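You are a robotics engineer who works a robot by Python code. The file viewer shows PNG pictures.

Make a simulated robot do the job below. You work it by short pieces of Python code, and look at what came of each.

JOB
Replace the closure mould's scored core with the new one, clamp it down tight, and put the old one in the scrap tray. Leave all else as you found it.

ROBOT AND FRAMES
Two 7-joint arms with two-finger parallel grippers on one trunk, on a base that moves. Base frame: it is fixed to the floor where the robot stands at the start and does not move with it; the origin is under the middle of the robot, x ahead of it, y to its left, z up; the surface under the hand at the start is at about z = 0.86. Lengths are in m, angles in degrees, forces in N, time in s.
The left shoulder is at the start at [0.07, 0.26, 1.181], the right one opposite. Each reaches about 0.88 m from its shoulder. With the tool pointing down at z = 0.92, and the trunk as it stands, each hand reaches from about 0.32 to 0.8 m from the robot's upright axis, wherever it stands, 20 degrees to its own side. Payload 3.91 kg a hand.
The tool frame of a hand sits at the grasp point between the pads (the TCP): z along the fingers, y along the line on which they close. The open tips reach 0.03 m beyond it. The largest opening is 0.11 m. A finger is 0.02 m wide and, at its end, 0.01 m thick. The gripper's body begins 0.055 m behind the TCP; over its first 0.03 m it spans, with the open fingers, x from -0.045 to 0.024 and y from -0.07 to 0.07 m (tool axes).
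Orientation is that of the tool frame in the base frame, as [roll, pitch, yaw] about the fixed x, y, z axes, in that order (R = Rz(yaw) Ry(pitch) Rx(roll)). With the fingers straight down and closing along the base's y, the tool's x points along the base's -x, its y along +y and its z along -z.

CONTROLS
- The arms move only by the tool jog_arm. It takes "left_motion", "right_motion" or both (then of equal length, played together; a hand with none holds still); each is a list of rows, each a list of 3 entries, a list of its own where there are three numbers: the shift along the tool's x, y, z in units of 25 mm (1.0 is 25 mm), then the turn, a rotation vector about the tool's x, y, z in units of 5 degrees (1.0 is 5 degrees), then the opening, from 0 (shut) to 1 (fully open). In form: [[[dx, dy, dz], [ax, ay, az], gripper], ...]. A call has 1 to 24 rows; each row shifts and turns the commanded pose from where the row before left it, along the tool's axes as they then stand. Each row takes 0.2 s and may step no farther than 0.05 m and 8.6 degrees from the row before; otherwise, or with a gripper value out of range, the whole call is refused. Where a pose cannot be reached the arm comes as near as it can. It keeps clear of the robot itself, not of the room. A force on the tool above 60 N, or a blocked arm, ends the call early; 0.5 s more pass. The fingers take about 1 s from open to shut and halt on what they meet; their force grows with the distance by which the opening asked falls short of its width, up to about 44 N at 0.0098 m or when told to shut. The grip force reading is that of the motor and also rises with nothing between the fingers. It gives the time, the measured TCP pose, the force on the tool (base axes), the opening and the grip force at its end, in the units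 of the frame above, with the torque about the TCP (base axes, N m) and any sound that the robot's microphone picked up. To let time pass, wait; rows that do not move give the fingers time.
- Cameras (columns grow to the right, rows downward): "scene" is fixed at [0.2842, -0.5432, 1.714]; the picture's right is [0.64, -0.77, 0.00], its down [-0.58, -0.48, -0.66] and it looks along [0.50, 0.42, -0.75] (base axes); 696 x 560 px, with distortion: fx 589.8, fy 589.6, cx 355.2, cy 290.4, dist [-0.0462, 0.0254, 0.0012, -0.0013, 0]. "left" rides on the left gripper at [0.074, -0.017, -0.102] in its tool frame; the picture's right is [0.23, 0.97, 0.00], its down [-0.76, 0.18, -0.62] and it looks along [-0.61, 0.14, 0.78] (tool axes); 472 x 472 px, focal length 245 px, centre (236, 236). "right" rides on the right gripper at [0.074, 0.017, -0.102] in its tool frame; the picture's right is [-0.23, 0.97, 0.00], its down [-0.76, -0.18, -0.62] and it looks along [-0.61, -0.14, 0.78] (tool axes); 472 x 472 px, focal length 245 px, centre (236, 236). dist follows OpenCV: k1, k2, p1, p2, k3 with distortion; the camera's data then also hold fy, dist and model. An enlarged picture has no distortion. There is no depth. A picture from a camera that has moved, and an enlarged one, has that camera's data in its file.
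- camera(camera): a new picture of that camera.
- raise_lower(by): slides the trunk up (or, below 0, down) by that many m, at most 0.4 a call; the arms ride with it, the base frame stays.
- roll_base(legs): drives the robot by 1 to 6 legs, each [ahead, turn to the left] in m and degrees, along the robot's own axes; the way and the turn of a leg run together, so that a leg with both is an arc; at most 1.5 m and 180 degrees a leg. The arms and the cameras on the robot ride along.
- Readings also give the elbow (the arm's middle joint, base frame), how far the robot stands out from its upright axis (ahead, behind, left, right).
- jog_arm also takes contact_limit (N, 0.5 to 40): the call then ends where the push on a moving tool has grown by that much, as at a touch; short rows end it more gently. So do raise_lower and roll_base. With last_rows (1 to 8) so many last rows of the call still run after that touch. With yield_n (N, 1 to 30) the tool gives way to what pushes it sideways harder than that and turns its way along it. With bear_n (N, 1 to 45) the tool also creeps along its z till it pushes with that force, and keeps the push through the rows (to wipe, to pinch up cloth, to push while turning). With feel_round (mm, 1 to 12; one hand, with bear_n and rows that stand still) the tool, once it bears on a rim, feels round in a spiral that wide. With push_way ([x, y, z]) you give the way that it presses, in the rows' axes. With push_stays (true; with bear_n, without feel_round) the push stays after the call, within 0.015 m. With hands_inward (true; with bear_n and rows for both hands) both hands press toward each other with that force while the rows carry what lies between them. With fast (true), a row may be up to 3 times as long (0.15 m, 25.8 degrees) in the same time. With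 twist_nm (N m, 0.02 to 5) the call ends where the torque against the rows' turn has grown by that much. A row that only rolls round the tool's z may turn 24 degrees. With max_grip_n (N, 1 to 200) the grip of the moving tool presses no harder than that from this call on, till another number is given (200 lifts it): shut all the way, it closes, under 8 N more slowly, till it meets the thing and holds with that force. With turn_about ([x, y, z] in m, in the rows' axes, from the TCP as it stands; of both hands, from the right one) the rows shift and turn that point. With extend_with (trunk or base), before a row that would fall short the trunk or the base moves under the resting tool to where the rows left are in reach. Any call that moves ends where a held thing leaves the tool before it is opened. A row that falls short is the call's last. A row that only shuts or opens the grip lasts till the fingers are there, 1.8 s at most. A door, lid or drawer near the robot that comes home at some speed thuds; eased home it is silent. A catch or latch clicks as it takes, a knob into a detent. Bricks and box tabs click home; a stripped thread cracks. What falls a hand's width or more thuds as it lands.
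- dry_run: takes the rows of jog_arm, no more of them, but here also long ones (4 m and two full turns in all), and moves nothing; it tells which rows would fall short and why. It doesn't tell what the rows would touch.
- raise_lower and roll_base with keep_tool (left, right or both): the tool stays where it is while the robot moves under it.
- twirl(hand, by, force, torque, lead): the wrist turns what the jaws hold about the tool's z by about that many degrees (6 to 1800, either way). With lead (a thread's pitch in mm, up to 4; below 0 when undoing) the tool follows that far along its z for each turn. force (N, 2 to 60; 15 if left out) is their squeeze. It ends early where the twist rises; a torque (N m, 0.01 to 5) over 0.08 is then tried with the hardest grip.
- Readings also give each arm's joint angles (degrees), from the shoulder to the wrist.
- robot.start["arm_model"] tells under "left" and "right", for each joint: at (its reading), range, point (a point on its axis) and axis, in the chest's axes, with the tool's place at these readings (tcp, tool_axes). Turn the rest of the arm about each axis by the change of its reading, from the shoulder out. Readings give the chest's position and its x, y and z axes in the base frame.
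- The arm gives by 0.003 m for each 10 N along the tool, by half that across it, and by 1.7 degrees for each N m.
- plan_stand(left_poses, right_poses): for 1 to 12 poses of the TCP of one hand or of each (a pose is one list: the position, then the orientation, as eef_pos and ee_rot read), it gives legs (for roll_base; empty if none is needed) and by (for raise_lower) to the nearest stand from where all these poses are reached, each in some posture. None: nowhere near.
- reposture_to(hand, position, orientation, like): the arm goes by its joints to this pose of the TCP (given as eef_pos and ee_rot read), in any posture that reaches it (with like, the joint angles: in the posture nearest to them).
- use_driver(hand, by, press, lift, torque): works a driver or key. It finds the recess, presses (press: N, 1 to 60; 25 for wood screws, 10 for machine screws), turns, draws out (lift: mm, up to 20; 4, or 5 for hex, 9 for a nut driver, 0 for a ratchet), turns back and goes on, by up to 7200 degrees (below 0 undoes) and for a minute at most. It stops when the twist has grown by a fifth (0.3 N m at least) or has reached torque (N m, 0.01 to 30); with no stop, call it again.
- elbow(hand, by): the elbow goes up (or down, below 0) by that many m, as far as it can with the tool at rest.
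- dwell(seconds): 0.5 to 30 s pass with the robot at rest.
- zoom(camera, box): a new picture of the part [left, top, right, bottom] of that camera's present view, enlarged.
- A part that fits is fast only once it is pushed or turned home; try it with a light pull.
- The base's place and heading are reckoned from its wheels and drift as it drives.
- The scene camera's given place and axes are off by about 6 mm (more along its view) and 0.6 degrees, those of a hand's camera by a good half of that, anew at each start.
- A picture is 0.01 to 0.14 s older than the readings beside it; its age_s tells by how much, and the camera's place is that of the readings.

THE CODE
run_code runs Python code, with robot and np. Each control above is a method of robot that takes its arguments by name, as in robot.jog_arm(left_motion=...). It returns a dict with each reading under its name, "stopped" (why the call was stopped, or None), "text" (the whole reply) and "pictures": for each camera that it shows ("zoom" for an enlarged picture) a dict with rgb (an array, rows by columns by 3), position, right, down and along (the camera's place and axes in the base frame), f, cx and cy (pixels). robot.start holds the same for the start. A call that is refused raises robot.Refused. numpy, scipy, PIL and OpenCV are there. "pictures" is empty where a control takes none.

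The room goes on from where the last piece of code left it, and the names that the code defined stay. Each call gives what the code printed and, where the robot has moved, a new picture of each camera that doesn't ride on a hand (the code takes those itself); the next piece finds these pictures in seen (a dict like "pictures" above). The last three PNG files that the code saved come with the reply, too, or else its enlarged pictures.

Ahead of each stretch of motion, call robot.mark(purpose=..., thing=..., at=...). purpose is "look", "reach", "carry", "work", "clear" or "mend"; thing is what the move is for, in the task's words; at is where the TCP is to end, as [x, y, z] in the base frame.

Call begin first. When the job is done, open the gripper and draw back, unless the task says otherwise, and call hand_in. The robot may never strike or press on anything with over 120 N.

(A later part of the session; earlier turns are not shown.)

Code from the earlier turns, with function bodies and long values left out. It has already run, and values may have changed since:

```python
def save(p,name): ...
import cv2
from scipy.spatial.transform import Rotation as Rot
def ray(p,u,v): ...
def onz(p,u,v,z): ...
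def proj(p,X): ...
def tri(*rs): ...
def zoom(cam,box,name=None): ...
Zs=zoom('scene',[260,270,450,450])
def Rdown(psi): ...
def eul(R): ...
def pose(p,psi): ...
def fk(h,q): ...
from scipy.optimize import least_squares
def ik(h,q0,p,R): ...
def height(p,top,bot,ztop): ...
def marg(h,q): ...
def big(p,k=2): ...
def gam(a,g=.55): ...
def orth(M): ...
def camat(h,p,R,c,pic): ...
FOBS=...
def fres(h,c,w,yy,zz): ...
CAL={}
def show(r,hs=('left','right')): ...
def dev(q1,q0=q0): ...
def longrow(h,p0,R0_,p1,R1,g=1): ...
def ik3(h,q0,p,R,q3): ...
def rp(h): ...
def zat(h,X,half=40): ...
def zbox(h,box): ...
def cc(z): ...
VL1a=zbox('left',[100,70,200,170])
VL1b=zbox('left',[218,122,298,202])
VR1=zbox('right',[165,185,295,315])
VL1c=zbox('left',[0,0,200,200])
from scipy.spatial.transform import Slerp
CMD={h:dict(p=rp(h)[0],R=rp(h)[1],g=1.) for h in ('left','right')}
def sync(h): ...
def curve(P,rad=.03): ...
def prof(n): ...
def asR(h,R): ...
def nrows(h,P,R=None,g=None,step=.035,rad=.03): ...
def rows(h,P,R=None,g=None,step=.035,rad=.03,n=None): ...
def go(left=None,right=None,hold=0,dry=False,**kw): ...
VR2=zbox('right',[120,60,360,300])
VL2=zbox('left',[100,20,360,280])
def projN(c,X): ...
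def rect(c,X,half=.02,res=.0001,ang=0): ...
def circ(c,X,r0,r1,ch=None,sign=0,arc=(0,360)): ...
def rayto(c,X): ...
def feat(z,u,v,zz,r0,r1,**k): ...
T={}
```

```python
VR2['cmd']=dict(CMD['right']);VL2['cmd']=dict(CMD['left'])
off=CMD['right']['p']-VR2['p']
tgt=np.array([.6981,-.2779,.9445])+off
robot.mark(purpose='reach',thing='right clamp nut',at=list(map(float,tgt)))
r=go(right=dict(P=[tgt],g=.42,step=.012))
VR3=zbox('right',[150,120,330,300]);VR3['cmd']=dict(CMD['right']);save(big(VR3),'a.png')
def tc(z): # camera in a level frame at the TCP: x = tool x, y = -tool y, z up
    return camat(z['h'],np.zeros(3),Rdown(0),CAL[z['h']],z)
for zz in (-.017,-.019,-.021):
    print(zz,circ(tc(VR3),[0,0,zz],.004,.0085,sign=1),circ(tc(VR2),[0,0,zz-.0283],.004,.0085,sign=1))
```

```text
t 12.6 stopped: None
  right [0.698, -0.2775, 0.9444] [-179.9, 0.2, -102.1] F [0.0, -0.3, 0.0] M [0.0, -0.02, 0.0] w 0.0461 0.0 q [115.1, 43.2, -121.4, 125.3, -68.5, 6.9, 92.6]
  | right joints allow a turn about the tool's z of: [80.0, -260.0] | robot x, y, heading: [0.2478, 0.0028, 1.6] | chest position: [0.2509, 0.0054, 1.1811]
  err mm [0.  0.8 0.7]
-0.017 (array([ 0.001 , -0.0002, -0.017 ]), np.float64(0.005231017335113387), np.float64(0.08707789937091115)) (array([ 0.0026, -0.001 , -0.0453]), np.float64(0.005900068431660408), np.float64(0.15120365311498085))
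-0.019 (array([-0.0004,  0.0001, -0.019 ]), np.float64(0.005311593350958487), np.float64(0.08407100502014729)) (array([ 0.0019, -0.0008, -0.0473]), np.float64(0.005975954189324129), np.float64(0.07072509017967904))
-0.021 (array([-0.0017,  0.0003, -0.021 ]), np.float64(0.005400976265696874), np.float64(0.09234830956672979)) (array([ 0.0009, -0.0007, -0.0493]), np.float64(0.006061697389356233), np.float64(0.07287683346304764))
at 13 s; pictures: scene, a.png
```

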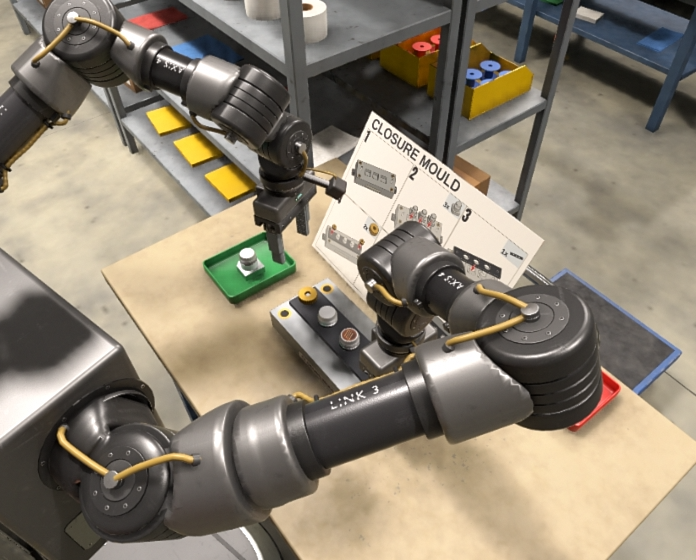

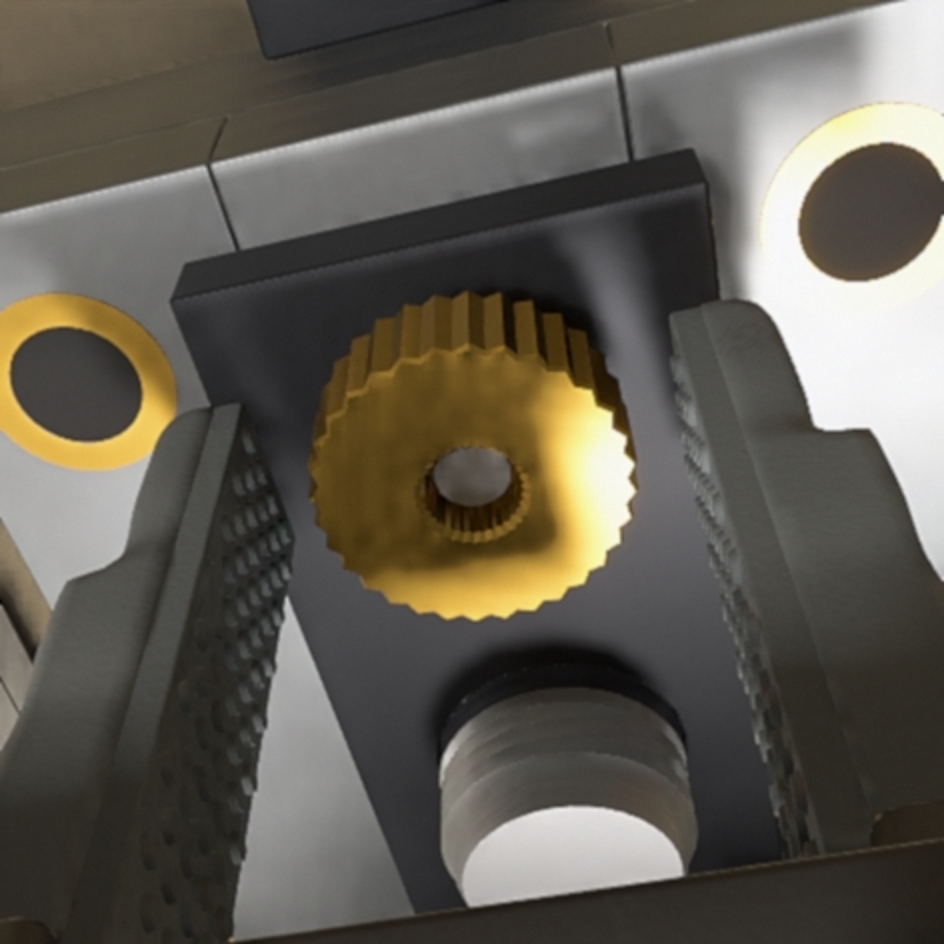

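```python
def bush(z,uvs,zz):
    c=tc(z); return [circ(c,onz(c,u,v,zz),.005,.0095)[0] for u,v in uvs]
for zz in (-.040,-.042,-.044,-.046):
    a=bush(VR3,[(437,106),(38,192)],zz);b=bush(VR2,[(367,159),(105,219)],zz-.0283)
    print(zz,np.linalg.norm(a[0]-a[1]),np.linalg.norm(b[0]-b[1]),np.mean(a,0),np.mean(b,0))
print(Rdown(0)@VR2['R'].T@(VR3['cmd']['p']-VR2['cmd']['p']))
def fitc(c,uv,zz):
    E=np.array([onz(c,u,v,zz)[:2] for u,v in uv]); s=least_squares(lambda x:np.linalg.norm(E-x[:2],axis=1)-x[2],np.r_[E.mean(0),.01]); return s.x
for zz in (-.017,-.019,-.021): print(zz,fitc(tc(VR3),np.array([(470,347),(637,482),(480,620),(308,490),(370,375),(588,383),(600,566),(352,572)])/2,zz),onz(tc(VR3),237,247,zz))
for zz in (-.032,-.034,-.036):
    a,b=onz(tc(VR3),171/2,301/2,zz),onz(tc(VR3),708/2,183/2,zz);print(zz,np.linalg.norm(a-b),height(tc(VR3),(171/2,301/2),(186/2,265/2),zz))
print('nut side',height(tc(VR3),(470/2,347/2),(467/2,291/2),-.019))
```

```text
-0.04 0.09224141419121624 0.09241761867337732 [ 0.0111 -0.0007 -0.04  ] [ 0.013  -0.0015 -0.0683]
-0.042 0.0936002155765031 0.09353506569541026 [ 0.0102 -0.0005 -0.042 ] [ 0.0122 -0.0014 -0.0703]
-0.044 0.09496636683277922 0.09466059020635921 [ 0.0093 -0.0003 -0.044 ] [ 0.0115 -0.0012 -0.0723]
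-0.046 0.09632896442534393 0.09580769737809948 [ 0.0084 -0.0001 -0.046 ] [ 0.0108 -0.001  -0.0743]
[ 0.0016 -0.0008 -0.0283]
-0.017 [ 0.0006 -0.0002  0.017 ] [ 0.0004 -0.0003 -0.017 ]
-0.019 [-0.0007  0.      0.0173] [-0.0009 -0.0001 -0.019 ]
-0.021 [-0.002   0.0003  0.0176] [-0.0022  0.0002 -0.021 ]
-0.032 0.05702963917919125 (np.float64(0.009300000000000003), np.float64(0.3619722456841233))
-0.034 0.057926633675154014 (np.float64(0.009499999999999995), np.float64(0.3713950842376849))
-0.036 0.05882362817111678 (np.float64(0.009600000000000004), np.float64(0.36147459815642197))
nut side (np.float64(0.012700000000000006), np.float64(0.9361534684794188))
at 13 s; pictures: none, as the robot has not moved
```

```python
def jog(h,rw,**kw):
    r=robot.jog_arm(**{h+'_motion':[[[float(x) for x in a],[float(x) for x in b],float(g)] for a,b,g in rw]},**kw); show(r,(h,)); c=CMD[h]
    for a,b,g in rw:
        c=dict(p=c['p']+c['R']@np.array(a)*.025,R=c['R']@Rot.from_rotvec(np.radians(np.array(b)*5.)).as_matrix(),g=g)
    CMD[h]=c
    if r['stopped']: sync(h)
    return r
def snap(h,box=None):
    z=zbox(h,box or ([120,100,340,320] if h=='right' else [132,100,352,320])); z['cmd']=dict(CMD[h]); return z
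def mark(purpose,thing,at): robot.mark(purpose=purpose,thing=thing,at=[float(x) for x in at])
mark('work','right clamp nut',CMD['right']['p'])
r=jog('right',[[[-.02,0,0],[0,0,0],.42],[[0,0,0],[0,0,0],0]])
VR4=snap('right')
r=jog('right',[[[0,0,0],[0,0,-a/5],0] for a in (4,8,14,18,18,18,10)],twist_nm=2.5)
VR5=snap('right')
save(np.hstack([VR4['rgb'],VR5['rgb']]),'a.png')
```

```text
t 13.7 stopped: None
  right [0.6966, -0.2776, 0.9445] [-180.0, 0.2, -102.1] F [-2.1, -1.7, 1.6] M [-0.03, 0.03, 0.02] w 0.0331 43.8 q [115.1, 43.1, -121.3, 125.2, -68.5, 7.2, 92.5]
  | right joints allow a turn about the tool's z of: [80.0, -260.0] | robot x, y, heading: [0.2478, 0.0028, 1.6] | chest position: [0.2505, 0.0052, 1.1811]
t 15.5 stopped: None
  right [0.6921, -0.2802, 0.9454] [180.0, 0.2, -12.4] F [-8.1, -5.5, 1.5] M [0.15, 0.15, -0.04] w 0.0331 44.2 q [117.0, 42.4, -124.3, 125.5, -66.5, 7.8, 2.9]
  | right joints allow a turn about the tool's z of: [170.0, -170.0] | robot x, y, heading: [0.2478, 0.0028, 1.6] | chest position: [0.2483, 0.0046, 1.1809]
at 16 s; pictures: scene, a.png
```

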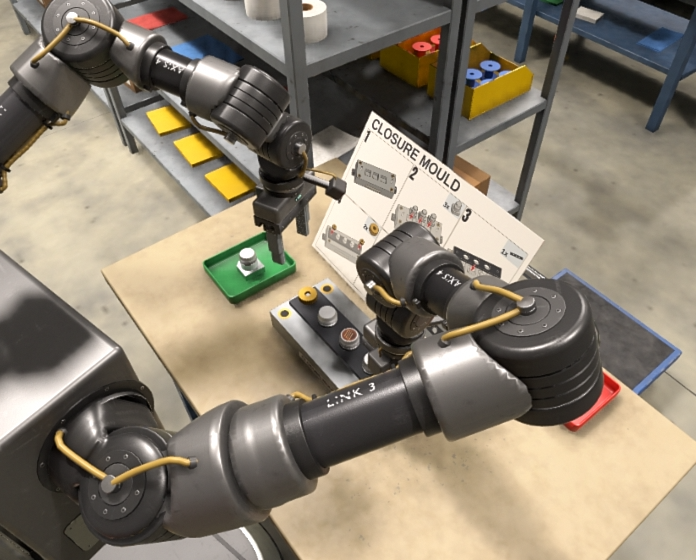

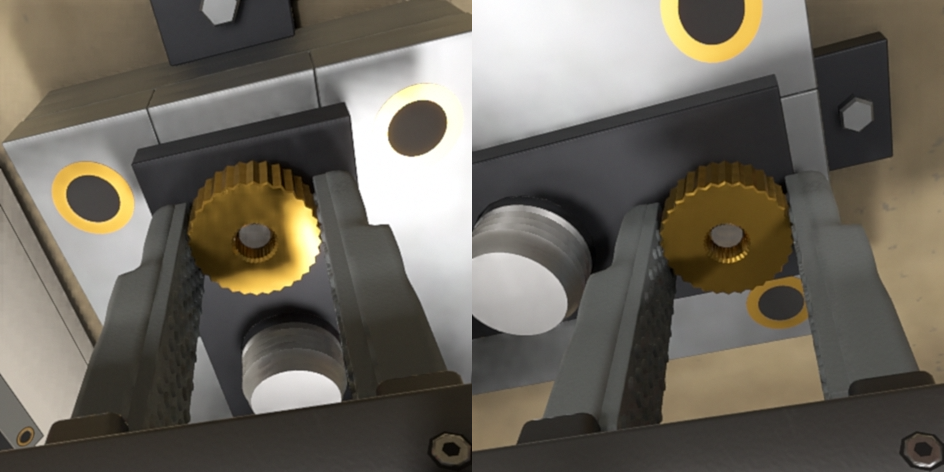

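```python
print(fk('right',[115.1, 43.1, -121.3, 125.2, -68.5, 7.2, 92.5])[0],fk('right',[117.0, 42.4, -124.3, 125.5, -66.5, 7.8, 2.9])[0],r['chest axes'])
r=jog('right',[[[0,0,0],[0,0,0],.43]]);print(r['chest axes'],CMD['right']['p'])
VR6=snap('right');save(big(VR6),'a.png')
```

```text
[ 0.4366 -0.2967 -0.2364] [ 0.434  -0.2985 -0.236 ] [[0.9995, 0.0324, 0.0012], [-0.0324, 0.9995, 0.0007], [-0.0011, -0.0008, 1.0]]
t 17.3 stopped: None
  right [0.6923, -0.2806, 0.9452] [180.0, 0.4, -12.3] F [-0.2, 0.6, 0.1] M [0.0, 0.0, 0.02] w 0.0468 0.1 q [117.1, 42.7, -124.3, 125.8, -66.5, 7.7, 2.8]
  | right joints allow a turn about the tool's z of: [170.0, -170.0] | robot x, y, heading: [0.2478, 0.0028, 1.6] | chest position: [0.2511, 0.0055, 1.1812]
[[0.9995, 0.0327, -0.0002], [-0.0327, 0.9995, 0.0003], [0.0002, -0.0003, 1.0]] [ 0.6981 -0.2778  0.9437]
at 17 s; pictures: scene, a.png
```

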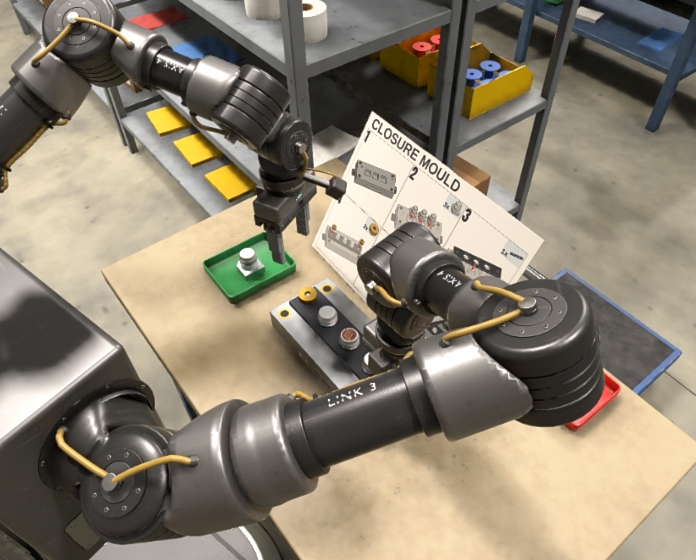

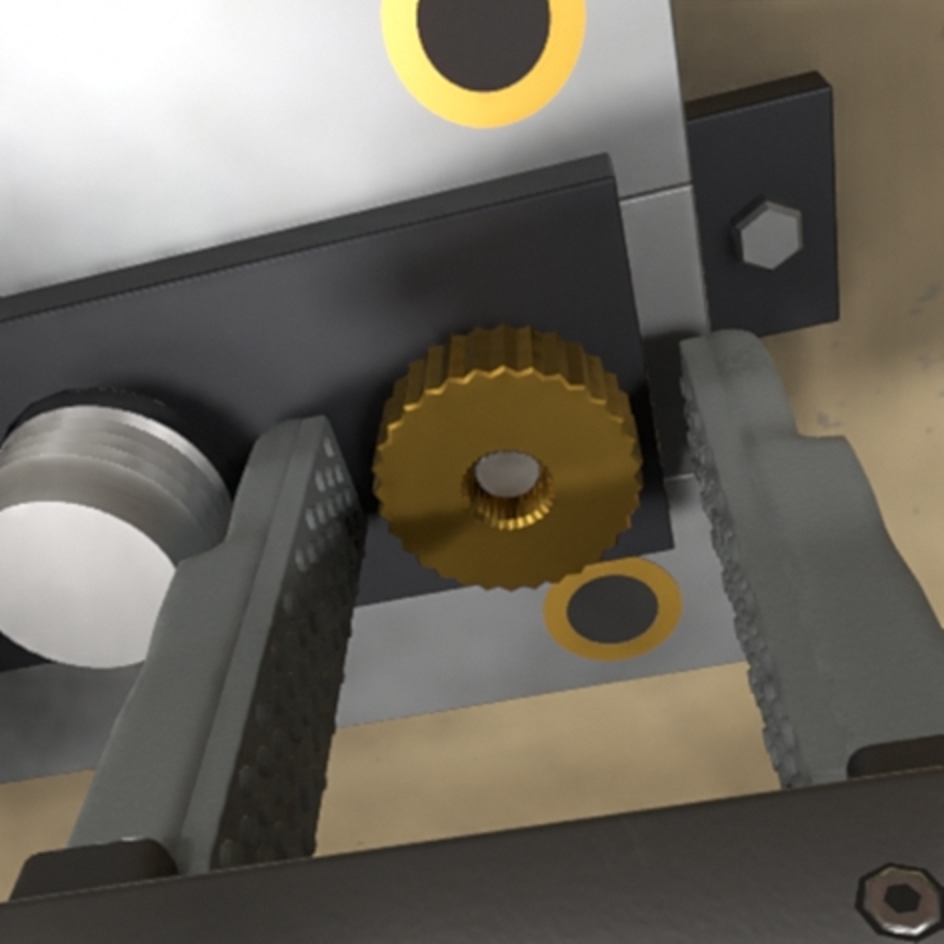

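```python
OBS=[]  # (view, name, u, v)
def addc(z,name,u,v,zz,r0,r1,**k):
    c=cc(z);X,r_,e=circ(c,onz(c,u,v,zz),r0,r1,**k);uv=proj(c,X);OBS.append((z,name,*uv));print(name,X,round(r_*1e3,2),round(e,2))
def addp(z,name,u,v): OBS.append((z,name,u,v))
VR6b=zbox('right',[170,55,350,235]);save(big(VR6b),'a.png')
for z,n,u,v in [(VR1,'NR',412,280),(VR1,'FR',84,331),(VR2,'NR',367,159),(VR2,'FR',105,219),(VR3,'NR',437,106),(VR3,'FR',38,192),(VR4,'NR',417,127),(VR4,'FR',93,198),(VR6,'NR',306,304),
                (VL1a,'NL',245,104),(VL1a,'FL',159,422),(VL2,'NL',339,231),(VL2,'FL',196,106)]: addc(z,n,u,v,.903,.005,.0095)
addc(VR6b,'FR',*proj(cc(VR6b),onz(cc(VR6),242,10,.903)),.903,.005,.0095)
addc(VR2,'c3',270,385,.942,.009,.015,sign=-1);addc(VR6,'c3',38,292,.942,.009,.015,sign=-1)
addc(VL1c,'c1',179,252,.942,.009,.015,sign=-1);addc(VL2,'c1',390,41,.942,.009,.015,sign=-1)
addc(VL1b,'new',240,286,.915,.009,.015,sign=-1);addc(VL2,'new',147,402,.915,.009,.015,sign=-1)
addc(VL1a,'nutL',135,289,.925,.0045,.008,sign=1);addc(VL2,'nutL',288,172,.925,.0045,.008,sign=1)
for z,n,u,v in [(VR1,'barNR',341,288),(VR2,'barNR',311.5,146),(VR3,'barNR',354,91.5),(VR6,'barNR',337,274),(VR1,'barFR',130,321),(VR2,'barFR',139,186.5),(VR3,'barFR',85.5,150.5),(VR6,'barFR',307.5,88.5),
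   (VR1,'boltR',215,143),(VR2,'boltR',207.5,61.5),(VR6,'boltR',385.5,119),(VL1a,'boltL',342,306),(VL2,'boltL',232,214),
   (VL1a,'barNL',262,206),(VL2,'barNL',303,233),(VL1a,'barFL',206,397),(VL2,'barFL',213,159.5)]: addp(z,n,u,v)
def bundle(h,obs,sp=.0008,sr=.002,st=.004,sa=.01):
    obs=[o for o in obs if o[0]['h']==h]; names=sorted({o[1] for o in obs}); keys=sorted({tuple(o[0]['p']) for o in obs})
    X0=np.array([tri(*[ray(cc(o[0]),o[2],o[3]) for o in obs if o[1]==n])[0] for n in names]); nk=len(keys)
    def f(x):
        c=x[:6];D=x[6:6+6*nk].reshape(-1,6);X=x[6+6*nk:].reshape(-1,3);res=[]
        for z,n,u,v in obs:
            d=D[keys.index(tuple(z['p']))]
            res+=list((proj(camat(h,z['p']+d[:3],Rot.from_rotvec(d[3:]).as_matrix()@z['R'],c,z),X[names.index(n)])-[u,v])/(1. if n[:2] in('ba','bo') else .4))
        return np.r_[res,(D[:,:3]/sp).ravel(),(D[:,3:]/sr).ravel(),c[:3]/st,c[3:]/sa]
    s=least_squares(f,np.r_[CAL[h],np.zeros(6*nk),X0.ravel()],x_scale=.001,loss='soft_l1')
    sd=np.sqrt(np.diag(np.linalg.inv(s.jac.T@s.jac)))
    print(h,'t',s.x[:3],sd[:3],'rot',np.degrees(s.x[3:6]),np.degrees(sd[3:6]),'rms',np.sqrt(np.mean(s.fun[:2*len(obs)]**2)))
    print(np.c_[keys,s.x[6:6+6*nk].reshape(-1,6)])
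    P=dict(zip(names,s.x[6+6*nk:].reshape(-1,3)));print(P)
    return s.x[:6],P
cR,PR=bundle('right',OBS);cL,PL=bundle('left',OBS)
print(np.linalg.norm(PR['NR']-PR['FR']),np.linalg.norm(PL['NL']-PL['FL']))
for h,c in (('right',cR),('left',cL)):
    for p,sx,sy,u,v in FOBS[h]:
        o,d=ray(camat(h,np.zeros(3),np.eye(3),c,p),u,v);print(h,sx,sy,o+d*(sy*.0555-o[1])/d[1])
```

```text
NR [ 0.6487 -0.2802  0.903 ] 7.71 0.03
FR [ 0.7396 -0.2995  0.903 ] 7.72 0.05
NR [ 0.6497 -0.2786  0.903 ] 7.73 0.06
FR [ 0.7409 -0.2979  0.903 ] 7.73 0.05
NR [ 0.6498 -0.278   0.903 ] 7.79 0.05
FR [ 0.741  -0.2971  0.903 ] 7.78 0.04
NR [ 0.649  -0.2788  0.903 ] 7.71 0.03
FR [ 0.7398 -0.298   0.903 ] 7.73 0.05
NR [ 0.6478 -0.2787  0.903 ] 7.76 0.03
NL [ 0.7051 -0.0295  0.903 ] 7.91 0.05
FL [ 0.7969 -0.0496  0.903 ] 7.91 0.05
NL [ 0.7032 -0.0271  0.903 ] 7.79 0.06
FL [ 0.7943 -0.0468  0.903 ] 7.81 0.04
FR [ 0.7386 -0.2981  0.903 ] 7.82 0.03
c3 [ 0.7066 -0.2311  0.942 ] 13.26 0.04
c3 [ 0.7107 -0.2306  0.942 ] 12.92 0.17
c1 [ 0.7344 -0.1003  0.942 ] 13.85 0.07
c1 [ 0.7364 -0.1002  0.942 ] 13.39 0.06
new [0.761 0.125 0.915] 13.83 0.04
new [0.7611 0.1242 0.915 ] 13.96 0.13
nutL [ 0.7513 -0.0491  0.925 ] 5.98 0.07
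nutL [ 0.746  -0.0439  0.925 ] 5.94 0.06
right t [ 0.0017 -0.0019 -0.    ] [0.0012 0.0012 0.004 ] rot [-0.1402 -0.1479 -0.0252] [0.3522 0.2542 0.3716] rms 0.35022901721769345
[[ 0.6448 -0.3824  0.9789 -0.      0.0001  0.0003  0.0003 -0.0006  0.001 ]
 [ 0.6923 -0.2806  0.9452  0.      0.0001 -0.0001 -0.0001 -0.0001  0.0002]
 [ 0.6966 -0.2776  0.9445  0.0005  0.0001  0.0002  0.     -0.     -0.0002]
 [ 0.698  -0.2775  0.9444 -0.0003 -0.0005 -0.0004  0.0001  0.0004 -0.0006]
 [ 0.6991 -0.2766  0.9728 -0.0001  0.0001 -0.     -0.0002  0.0002 -0.0002]]
{'FR': array([ 0.7402, -0.2991,  0.908 ]), 'NR': array([ 0.6481, -0.2793,  0.9082]), 'barFR': array([ 0.7196, -0.3068,  0.9179]), 'barNR': array([ 0.6636, -0.2946,  0.9182]), 'boltR': array([ 0.6864, -0.3248,  0.8788]), 'c3': array([ 0.7082, -0.2244,  0.9398])}
left t [0.0013 0.0016 0.    ] [0.0024 0.0019 0.004 ] rot [-0.2739  0.4682 -0.0699] [0.2667 0.3484 0.5573] rms 0.5074271120985707
[[ 0.7055  0.0741  1.1469 -0.      0.0001 -0.0001  0.0002  0.0001  0.0003]
 [ 0.7534 -0.01    1.0493  0.     -0.0001  0.0001 -0.0001 -0.0001 -0.0003]]
{'FL': array([ 0.7943, -0.0495,  0.9037]), 'NL': array([ 0.7018, -0.0289,  0.9042]), 'barFL': array([ 0.7789, -0.0336,  0.9125]), 'barNL': array([ 0.7226, -0.021 ,  0.913 ]), 'boltL': array([ 0.7557, -0.004 ,  0.8742]), 'c1': array([ 0.7336, -0.1041,  0.9361]), 'new': array([0.7611, 0.1277, 0.9115]), 'nutL': array([ 0.7463, -0.0471,  0.9321])}
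0.0941660131010391 0.09475041439464356
right 1 -1 [ 0.0108 -0.0555  0.0253]
right -1 -1 [-0.0088 -0.0555  0.0253]
right 1 1 [0.0118 0.0555 0.0222]
right -1 1 [-0.0074  0.0555  0.0223]
left 1 -1 [ 0.0118 -0.0555  0.0263]
left -1 -1 [-0.0074 -0.0555  0.0259]
left 1 1 [0.011  0.0555 0.0261]
left -1 1 [-0.0085  0.0555  0.026 ]
at 17 s; pictures: a.png
```

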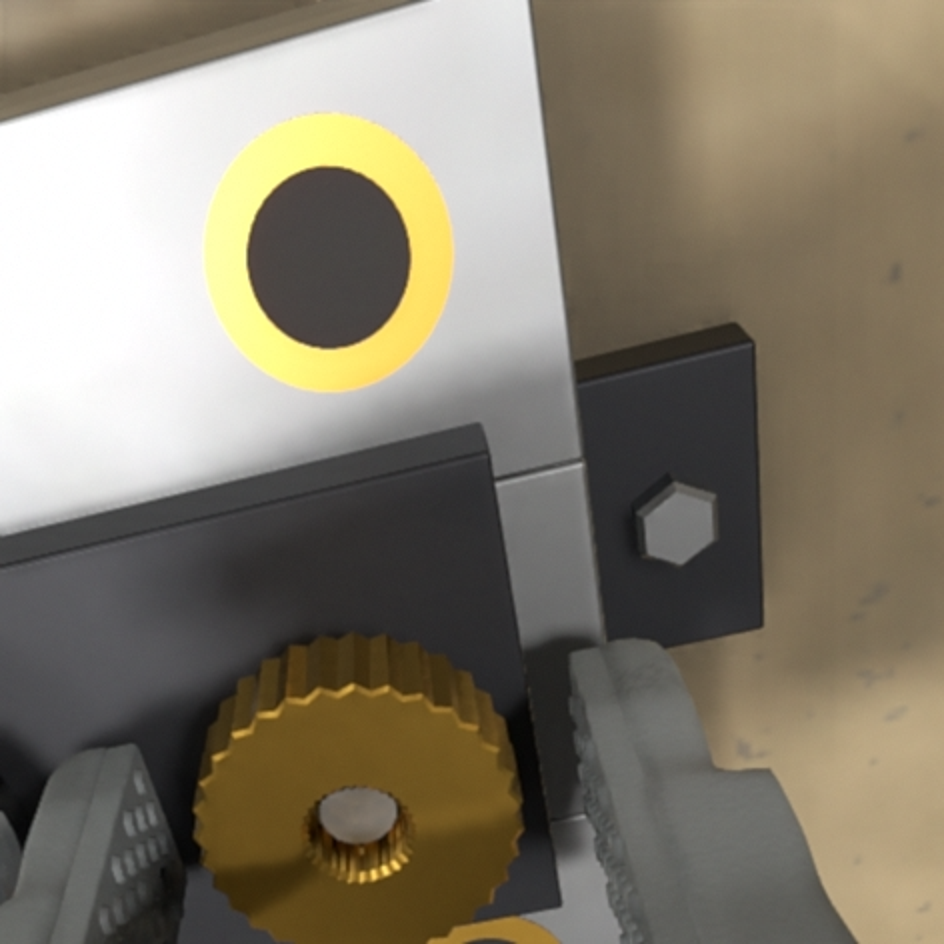

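```python
def rimc(z,uv,zz=.931):
    c=cc(z);x=fitc(c,np.array(uv)/2,zz);print(x);return proj(c,[x[0],x[1],zz])
addp(VR3,'nutR',*rimc(VR3,[(470,347),(637,482),(480,620),(308,490),(370,375),(588,383),(600,566),(352,572)]))
addp(VR6,'nutR',*rimc(VR6,[(502,366),(643,470),(510,591),(373,470),(423,388),(603,397),(605,557),(412,550)]))
addc(VR2,'nutR',237,248,.931,.0045,.008,sign=1)
cR,PR=bundle('right',OBS,sp=.0006,sa=.006)
cL,PL=bundle('left',OBS,sp=.0006,sa=.006)
CAL0={k:v.copy() for k,v in CAL.items()}
for h,c in (('right',cR),('left',cL)):
    tips=[]
    for p,sx,sy,u,v in FOBS[h]:
        o,d=ray(camat(h,np.zeros(3),np.eye(3),c,p),u,v);tips.append(o+d*(sy*.0555-o[1])/d[1])
    print(h,np.array(tips),np.mean(tips,0))
for z in (VR3,VR4,VR6): print(z['R'].T@(PR['nutR']-z['p']))
```

```text
[ 0.6967 -0.2802  0.0165]
[ 0.6952 -0.2812  0.0166]
nutR [ 0.6969 -0.2807  0.931 ] 5.76 0.08
right t [ 0.0018 -0.0019 -0.    ] [0.0009 0.0008 0.004 ] rot [-0.1231 -0.1617 -0.0252] [0.1845 0.2043 0.2562] rms 0.34185112640912707
[[ 0.6448 -0.3824  0.9789 -0.      0.0001  0.0002  0.0004 -0.0006  0.0009]
 [ 0.6923 -0.2806  0.9452  0.      0.     -0.0001 -0.0002 -0.0001  0.0003]
 [ 0.6966 -0.2776  0.9445  0.0005  0.0001  0.0002  0.     -0.0001 -0.0003]
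 [ 0.698  -0.2775  0.9444 -0.0002 -0.0005 -0.0004  0.0001  0.0008 -0.0005]
 [ 0.6991 -0.2766  0.9728 -0.0001  0.0001 -0.0001 -0.     -0.     -0.0003]]
{'FR': array([ 0.7402, -0.2992,  0.908 ]), 'NR': array([ 0.6481, -0.2793,  0.9082]), 'barFR': array([ 0.7196, -0.3068,  0.9179]), 'barNR': array([ 0.6636, -0.2947,  0.9181]), 'boltR': array([ 0.6864, -0.3248,  0.8788]), 'c3': array([ 0.7083, -0.2243,  0.9398]), 'nutR': array([ 0.696 , -0.2816,  0.9359])}
left t [0.002  0.0019 0.    ] [0.0022 0.0015 0.004 ] rot [-0.2265  0.3472 -0.0281] [0.2428 0.323  0.3408] rms 0.5235065450730773
[[ 0.7055  0.0741  1.1469 -0.      0.     -0.0001  0.0004  0.0001  0.0001]
 [ 0.7534 -0.01    1.0493  0.     -0.      0.0001 -0.0003 -0.0001 -0.0001]]
{'FL': array([ 0.7943, -0.0497,  0.9039]), 'NL': array([ 0.7018, -0.029 ,  0.9041]), 'barFL': array([ 0.7789, -0.0338,  0.9125]), 'barNL': array([ 0.7226, -0.0211,  0.9129]), 'boltL': array([ 0.7558, -0.0041,  0.8744]), 'c1': array([ 0.7335, -0.1044,  0.936 ]), 'new': array([0.7612, 0.1276, 0.9118]), 'nutL': array([ 0.7463, -0.0472,  0.932 ])}
right [[ 0.0108 -0.0555  0.0253]
 [-0.0087 -0.0555  0.0253]
 [ 0.0118  0.0555  0.0222]
 [-0.0074  0.0555  0.0224]] [0.0016 0.     0.0238]
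left [[ 0.012  -0.0555  0.0265]
 [-0.0071 -0.0555  0.0261]
 [ 0.0115  0.0555  0.0258]
 [-0.008   0.0555  0.0257]] [0.0021 0.     0.026 ]
[0.0044 0.0012 0.0085]
[ 0.004  -0.0002  0.0086]
[0.0038 0.0002 0.0093]
at 17 s; pictures: none, as the robot has not moved
```

```python
for h,c in (('right',cR),('left',cL)):
    def f(x):
        cc_=c.copy();cc_[1]=x[0];cc_[2]=x[1];cc_[0]+=x[2];return fres(h,cc_,x[3],.0555,.03)
    s=least_squares(f,[c[1],.005,0,.01],x_scale=.001);print(h,s.x,s.fun)
    CAL[h]=c.copy();CAL[h][1]=s.x[0];CAL[h][2]=s.x[1]
sync('right')
mark('work','right clamp nut',[.696,-.2815,.947])
r=jog('right',[[[.0039/.025,0,-.001/.025],[0,0,0],.43]])
VR7=snap('right',[200,170,280,250])
r=robot.twirl(hand='right',by=-360,force=20,lead=-1.5);show(r,('right',));sync('right')
VR8=snap('right',[200,170,280,250]);VR8w=snap('right')
save(np.hstack([VR7['rgb'],VR8['rgb'],VR8w['rgb']]),'a.png')
```

```text
right [-0.0024  0.0058 -0.0014  0.0097] [ 0.5497  2.6631  0.5173  2.5878 -0.7152 -2.3835 -0.224  -2.3371]
left [ 0.0019  0.0039 -0.0021  0.0097] [-1.6292  4.0352  0.0962  3.9477  1.0554 -4.4438  0.7238 -4.4689]
t 17.9 stopped: None
  right [0.7008, -0.2797, 0.9463] [-179.7, 0.3, -12.3] F [0.1, -0.4, 0.3] M [-0.02, 0.04, -0.01] w 0.0468 0.1 q [116.8, 42.4, -124.0, 124.2, -66.4, 8.0, 1.8]
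  | right joints allow a turn about the tool's z of: [170.0, -170.0] | robot x, y, heading: [0.2478, 0.0028, 1.6] | chest position: [0.2514, 0.0059, 1.1812]
t 38.8 stopped: None
  right [0.695, -0.2797, 0.9478] [179.8, -0.4, -12.1] F [0.0, -0.6, -0.6] M [0.01, -0.04, -0.03] w 0.0516 0.0 q [103.3, 46.8, -101.8, 125.2, -83.2, 5.9, 1.8]
  | robot x, y, heading: [0.2478, 0.0028, 1.6] | chest position: [0.251, 0.0049, 1.1822] | fingers rolled: -360.0 | strokes: 4
at 39 s; pictures: scene, a.png
```

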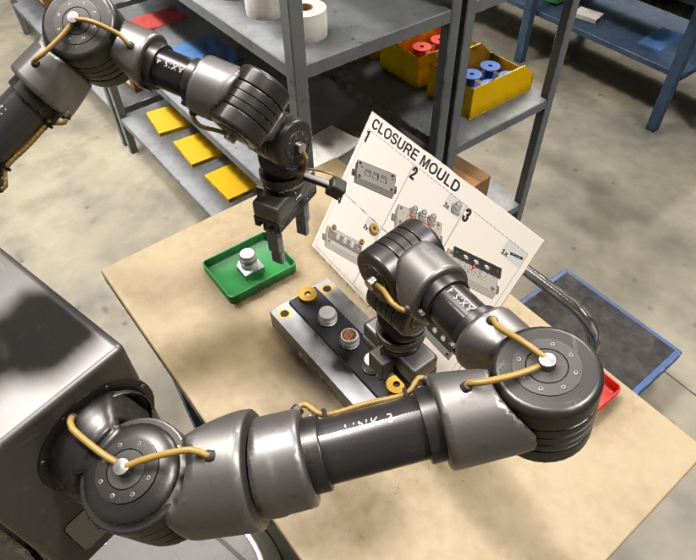

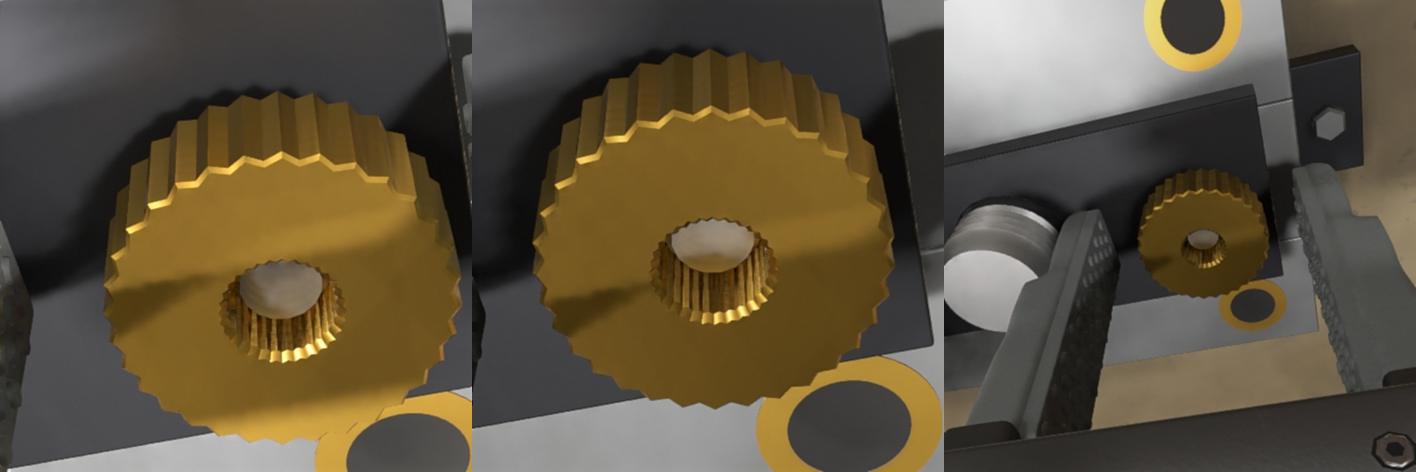

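```python
for h,c in (('right',cR),('left',cL)):
    def f(x):
        cc_=c.copy();cc_[1]=x[0];cc_[2]=x[1];cc_[0]+=x[2];cc_[5]=x[4];return fres(h,cc_,x[3],.0555,.03)
    s=least_squares(f,[c[1],.005,0,.01,0],x_scale=.001);print(h,s.x,s.fun)
    CAL[h]=c.copy();CAL[h][1]=s.x[0];CAL[h][2]=s.x[1];CAL[h][5]=s.x[4]
def circr(z,X,rt,lo,hi,frame=tc,**k):
    # circle of known radius rt -> 3D centre
    c=frame(z);X=np.array(X,float)
    for i in range(2):
        X,r_,e=circ(c,X,lo,hi,**k); X=c['position']+(X-c['position'])*rt/r_
    return X,round(e,2)
YEL=[1,0,-1]
print('nut R',circ(cc(VR6),[.696,-.2816,.9359-CAL['right'][2]],.013,.02,ch=YEL,sign=-1),circ(cc(VR3),[.696,-.2816,.9359-CAL['right'][2]],.013,.02,ch=YEL,sign=-1))
for z,uv in ((VR7,[(283,153),(461,283),(104,300),(290,444),(160,205),(415,200),(410,395),(155,400)]),(VR8,[(240,106),(422,245),(61,250),(243,408),(107,160),(370,148),(370,358),(112,358)])):
    x=fitc(tc(z),uv,-.015);c=tc(z);X=np.r_[x[:2],-.015];print(x,c['position']+(X-c['position'])*.01668/x[2])
for z in (VR6b,VR8w): print(circr(z,[.7402,-.2992,.902],.00781,.005,.0095,frame=cc))
```

```text
right [-0.0029  0.0058 -0.0013  0.0097 -0.0056] [ 0.3742 -0.1698 -0.3744  0.338   0.283  -0.0154 -0.3354 -0.1231]
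left [ 0.0012  0.004  -0.0023  0.0097 -0.0093] [ 0.069   0.01   -0.1092  0.1592  0.7628  0.3998 -0.7843 -0.6207]
nut R (array([ 0.6961, -0.2808,  0.9301]), np.float64(0.016696874744745734), np.float64(0.24838547245271264)) (array([ 0.6968, -0.2811,  0.9301]), np.float64(0.016730444245429743), np.float64(0.25690583154200186))
[-0.0034 -0.0034  0.0167] [-0.0035 -0.0034 -0.0151]
[ 0.0022 -0.0006  0.0166] [ 0.0017 -0.0005 -0.0157]
(array([ 0.7407, -0.2985,  0.9042]), np.float64(0.02))
(array([ 0.7405, -0.298 ,  0.9028]), np.float64(0.04))
at 39 s; pictures: none, as the robot has not moved
```

```python
mark('work','right clamp nut',[.696,-.281,.955])
r=robot.twirl(hand='right',by=-1800,force=20,lead=-1.5);show(r,('right',));sync('right')
VR9=snap('right',[200,170,280,250]);VR9w=snap('right')
save(np.hstack([VR9['rgb'],VR9w['rgb']]),'a.png')
def nutin(z,X=(0,0,-.015)): return circr(z,X,.0167,.012,.021,ch=YEL,sign=-1)
print(nutin(VR9w),nutin(VR8w))
```

```text
t 100.7 stopped: None
  right [0.6969, -0.281, 0.9526] [179.8, -0.5, 31.7] F [-0.1, 0.2, -0.5] M [-0.01, 0.0, 0.02] w 0.0511 0.1 q [106.9, 46.4, -106.3, 125.5, -80.0, 6.8, -41.9]
  | robot x, y, heading: [0.2478, 0.0028, 1.6] | chest position: [0.2513, 0.0047, 1.1821] | fingers rolled: -1125.0 | strokes: 9
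(array([ 0.0004,  0.0003, -0.0171]), np.float64(0.33)) (array([ 0.0014, -0.0004, -0.0164]), np.float64(0.28))
at 101 s; pictures: scene, a.png
```

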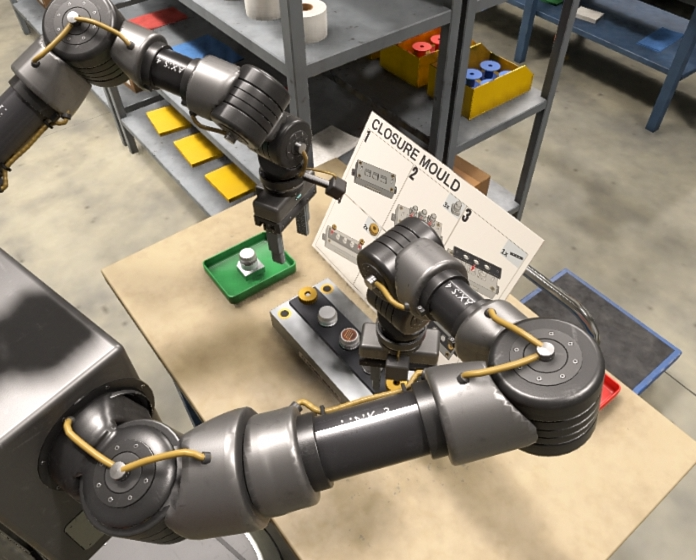

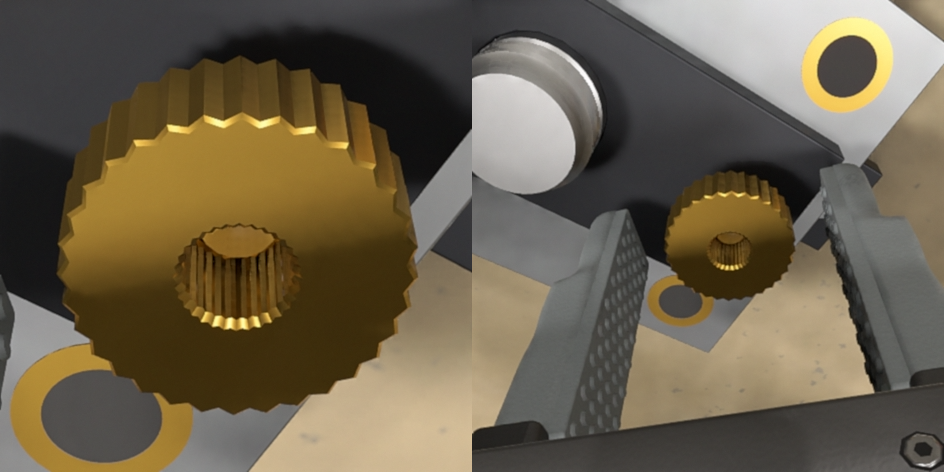

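```python
tot={'right':90+360+1125}
for i in range(2):
    r=robot.twirl(hand='right',by=-1800,force=20,lead=-1.25);show(r,('right',));sync('right');tot['right']-=r['fingers rolled']
    VR10=snap('right',[200,170,280,250]);VR10w=snap('right');print(nutin(VR10w),tot)
    if r['stopped'] or r['right_grip_width']<.038: break
save(np.hstack([VR10['rgb'],VR10w['rgb']]),'a.png')
```

```text
t 107.6 stopped: it has come off its thread and is still held
  right [0.6957, -0.2803, 0.9583] [179.7, 0.3, 141.6] F [-0.8, -0.1, -0.5] M [0.02, 0.02, 0.02] w 0.0333 16.7 q [110.9, 45.8, -111.1, 125.8, -76.8, 7.9, -151.5]
  | robot x, y, heading: [0.2478, 0.0028, 1.6] | chest position: [0.2514, 0.0046, 1.1823] | fingers rolled: -110.0 | strokes: 2 | stopped: it has come off its thread and is still held
(array([ 0.0014,  0.0005, -0.0166]), np.float64(0.29)) {'right': 1685.0}
at 108 s; pictures: scene, a.png
```

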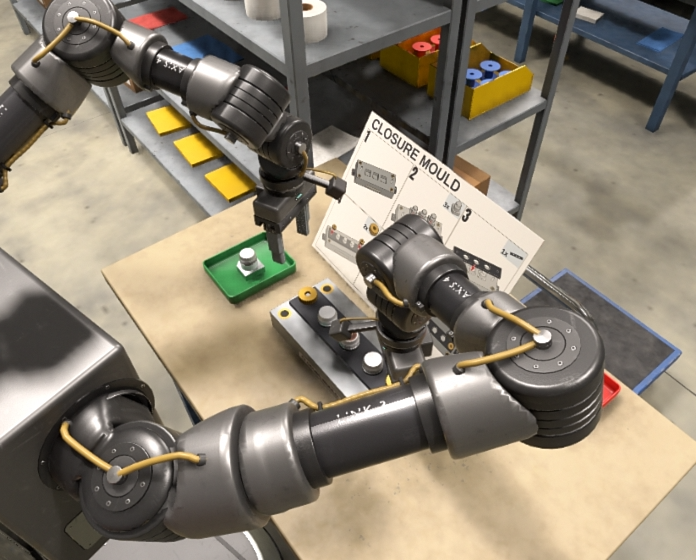

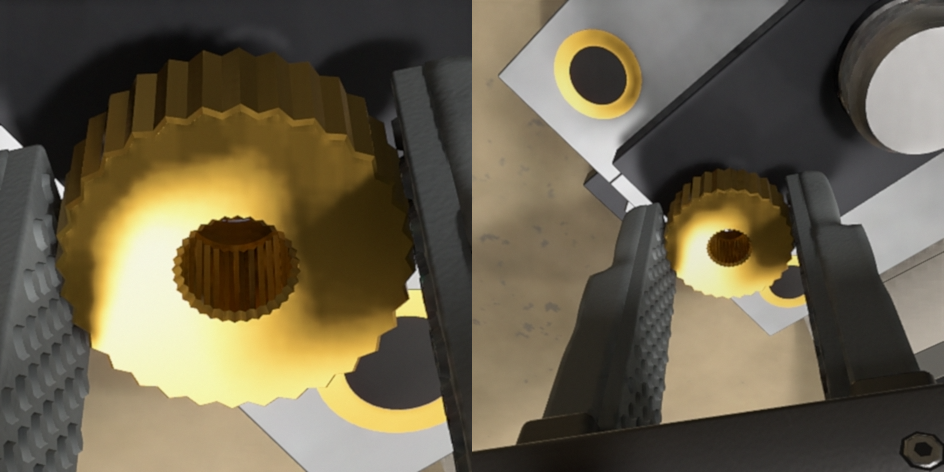

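```python
def W(u,v,z): 
    a=np.radians(-12.1);return np.array([u*np.cos(a)-v*np.sin(a),u*np.sin(a)+v*np.cos(a),z])
p=CMD['right']['p'].copy();OFF_R=dict(CMD['right'])
spotR=W(.785,-.245,.905);print(spotR)
mark('carry','right clamp nut',W(.785,-.245,.893))
r=go(right=dict(P=[p+[0,0,.02]],g=0,step=.012))
VR11=snap('right')
r=go(right=dict(P=[W(.785,-.245,.985),spotR],R=18,g=0,rad=.05),left=dict(P=[[.7475,-.0472,.975]],R=250,g=.47))
VR12=snap('right');VL3=snap('left',[110,50,370,310])
save(np.hstack([VR11['rgb'],VR12['rgb']]),'a.png');save(big(VL3),'b.png')
```

```text
[ 0.7162 -0.4041  0.905 ]
t 108.6 stopped: None
  right [0.6965, -0.2812, 0.9785] [179.8, 0.3, 141.6] F [-0.1, -0.3, -0.4] M [-0.03, -0.01, 0.06] w 0.0329 42.4 q [116.8, 44.8, -115.4, 126.2, -74.2, 11.3, -151.1]
  | right joints allow a turn about the tool's z of: [320.0, -20.0] | robot x, y, heading: [0.2478, 0.0028, 1.6] | chest position: [0.2497, 0.0044, 1.1823]
  err mm [ 0.8 -0.9  0.2]
t 112.7 stopped: None
  left [0.7467, -0.0458, 0.9747] [-179.8, -0.1, -110.0] F [0.9, 0.0, 0.6] M [0.0, 0.0, 0.03] w 0.0522 0.0 q [114.9, -12.9, -116.7, 83.6, -59.9, 27.4, -103.7]
  right [0.717, -0.4042, 0.9055] [-180.0, 0.0, 18.3] F [-1.0, 0.4, -0.6] M [0.01, -0.02, -0.02] w 0.0329 42.6 q [110.5, 58.7, -122.9, 112.0, -72.0, 4.1, -55.5]
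  | left joints allow a turn about the tool's z of: [80.0, -280.0] | right joints allow a turn about the tool's z of: [230.0, -120.0] | robot x, y, heading: [0.2478, 0.0028, 1.6] | chest position: [0.2495, 0.0047, 1.1819]
  err mm [-0.8  1.4 -0.3]
  err mm [ 0.7967 -0.0925  0.5   ]
at 113 s; pictures: scene, a.png, b.png
```

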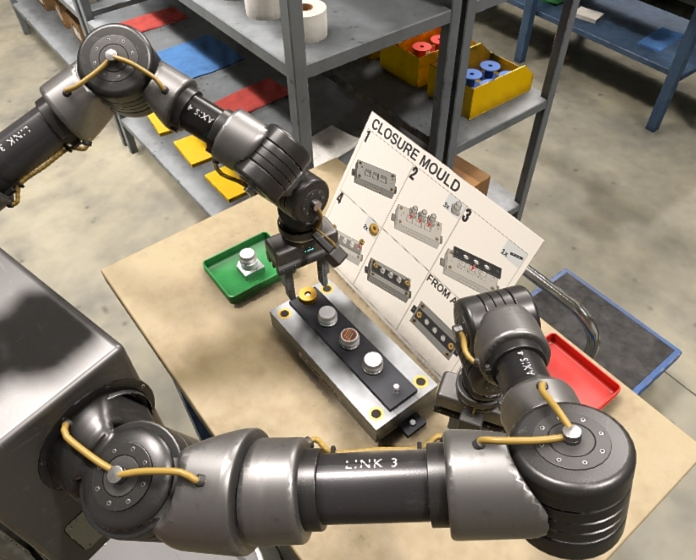

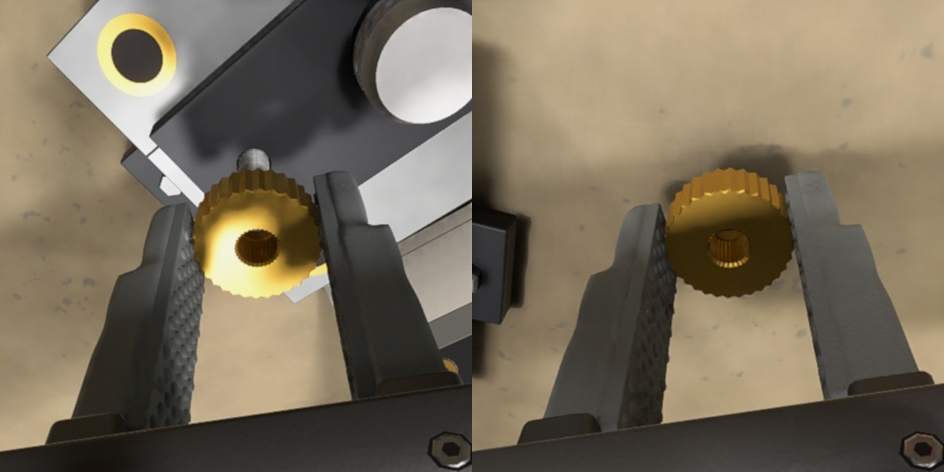

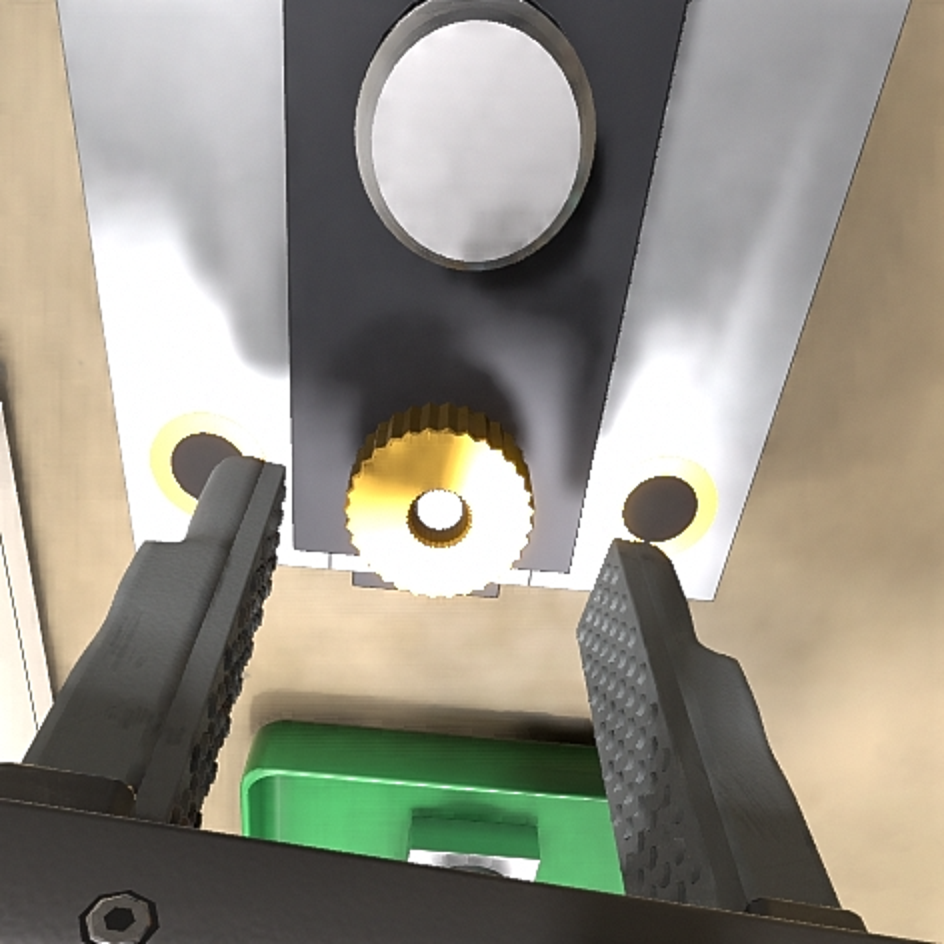

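```python
r=jog('right',[[[0,0,.003/.025],[0,0,0],0]]*8,contact_limit=3)
NUTR=dict(CMD['right'])
addc(VL3,'NL',330,254,.9,.005,.0095);addc(VL3,'FL',104,232,.9,.005,.0095,arc=(-130,50));addc(VL3,'c1',238,70,.932,.011,.016,sign=-1);addc(VL3,'nutL',219.5,258.5,.928,.0045,.008,sign=1)
addp(VL3,'barNL',286,287);addp(VL3,'barFL',147,275.5)
cL,PL=bundle('left',OBS,sp=.0006,sa=.006)
print(CAL['left'],circr(VL3,[0,0,-.046],.00598,.0045,.008,sign=1),nutin(VL3,(0,0,-.046)))
for zz in (-.072,-.074,-.076):
    c=tc(VL3);a=circ(c,onz(c,330,254,zz),.005,.0095)[0];b=circ(c,onz(c,104,232,zz),.005,.0095,arc=(-20,160))[0];print(zz,np.linalg.norm(a-b),circ(c,[0,0,zz+.0279],.0045,.008,sign=1))
```

```text
t 114.4 stopped: stopped in row 6 (right hand): the force on the tool changed by as much as was asked; the commanded pose now lies on the row's line, as far along as the tool got
  right [0.718, -0.4056, 0.8937] [-180.0, 0.0, 18.4] F [-0.5, 0.3, -0.5] M [0.01, 0.0, 0.02] w 0.0329 42.1 q [108.7, 58.5, -123.0, 111.4, -70.8, 3.0, -56.0]
  | right joints allow a turn about the tool's z of: [230.0, -120.0] | robot x, y, heading: [0.2478, 0.0028, 1.6] | chest position: [0.2495, 0.0044, 1.1819] | stopped in row 6 (right hand): the force on the tool changed by as much as was asked; the commanded pose now lies on the row's line, as far along as the tool got
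NL [ 0.7017 -0.0279  0.9   ] 7.99 0.08
FL [ 0.7955 -0.0478  0.9   ] 7.96 0.05
c1 [ 0.7347 -0.1036  0.932 ] 14.33 0.03
nutL [ 0.747  -0.0457  0.928 ] 5.98 0.11
left t [ 0.0011  0.0021 -0.    ] [0.0016 0.0013 0.004 ] rot [-0.1377  0.2659 -0.0976] [0.1868 0.2494 0.3362] rms 0.5469791618479628
[[ 0.7055  0.0741  1.1469  0.0001  0.     -0.0002  0.0004  0.0001  0.0006]
 [ 0.7467 -0.0458  0.9747 -0.0002 -0.0001 -0.0003 -0.0001 -0.     -0.0007]
 [ 0.7534 -0.01    1.0493  0.0001  0.      0.0006 -0.0002 -0.0002  0.0002]]
{'FL': array([ 0.7943, -0.0487,  0.9077]), 'NL': array([ 0.7027, -0.0284,  0.9076]), 'barFL': array([ 0.7789, -0.0328,  0.9167]), 'barNL': array([ 0.7229, -0.0204,  0.917 ]), 'boltL': array([ 0.7561, -0.0037,  0.8785]), 'c1': array([ 0.7343, -0.1028,  0.9394]), 'new': array([0.7612, 0.1268, 0.9152]), 'nutL': array([ 0.7468, -0.0464,  0.9353])}
[ 0.002   0.0012  0.004  -0.004   0.0061 -0.0093] (array([-0.0004,  0.0001, -0.047 ]), np.float64(0.11)) (array([ 0.0028,  0.0005, -0.0404]), np.float64(0.27))
-0.072 0.09439460015850985 (array([ 0.0011,  0.0004, -0.0441]), np.float64(0.005864436945373968), np.float64(0.1128111979011551))
-0.074 0.09551270746214582 (array([ 0.0001,  0.0002, -0.0461]), np.float64(0.005947827926438374), np.float64(0.1146884877159882))
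-0.076 0.09661257014224474 (array([-0.001 , -0.    , -0.0481]), np.float64(0.0060361654471974046), np.float64(0.0949479885744976))
at 114 s; pictures: scene
```

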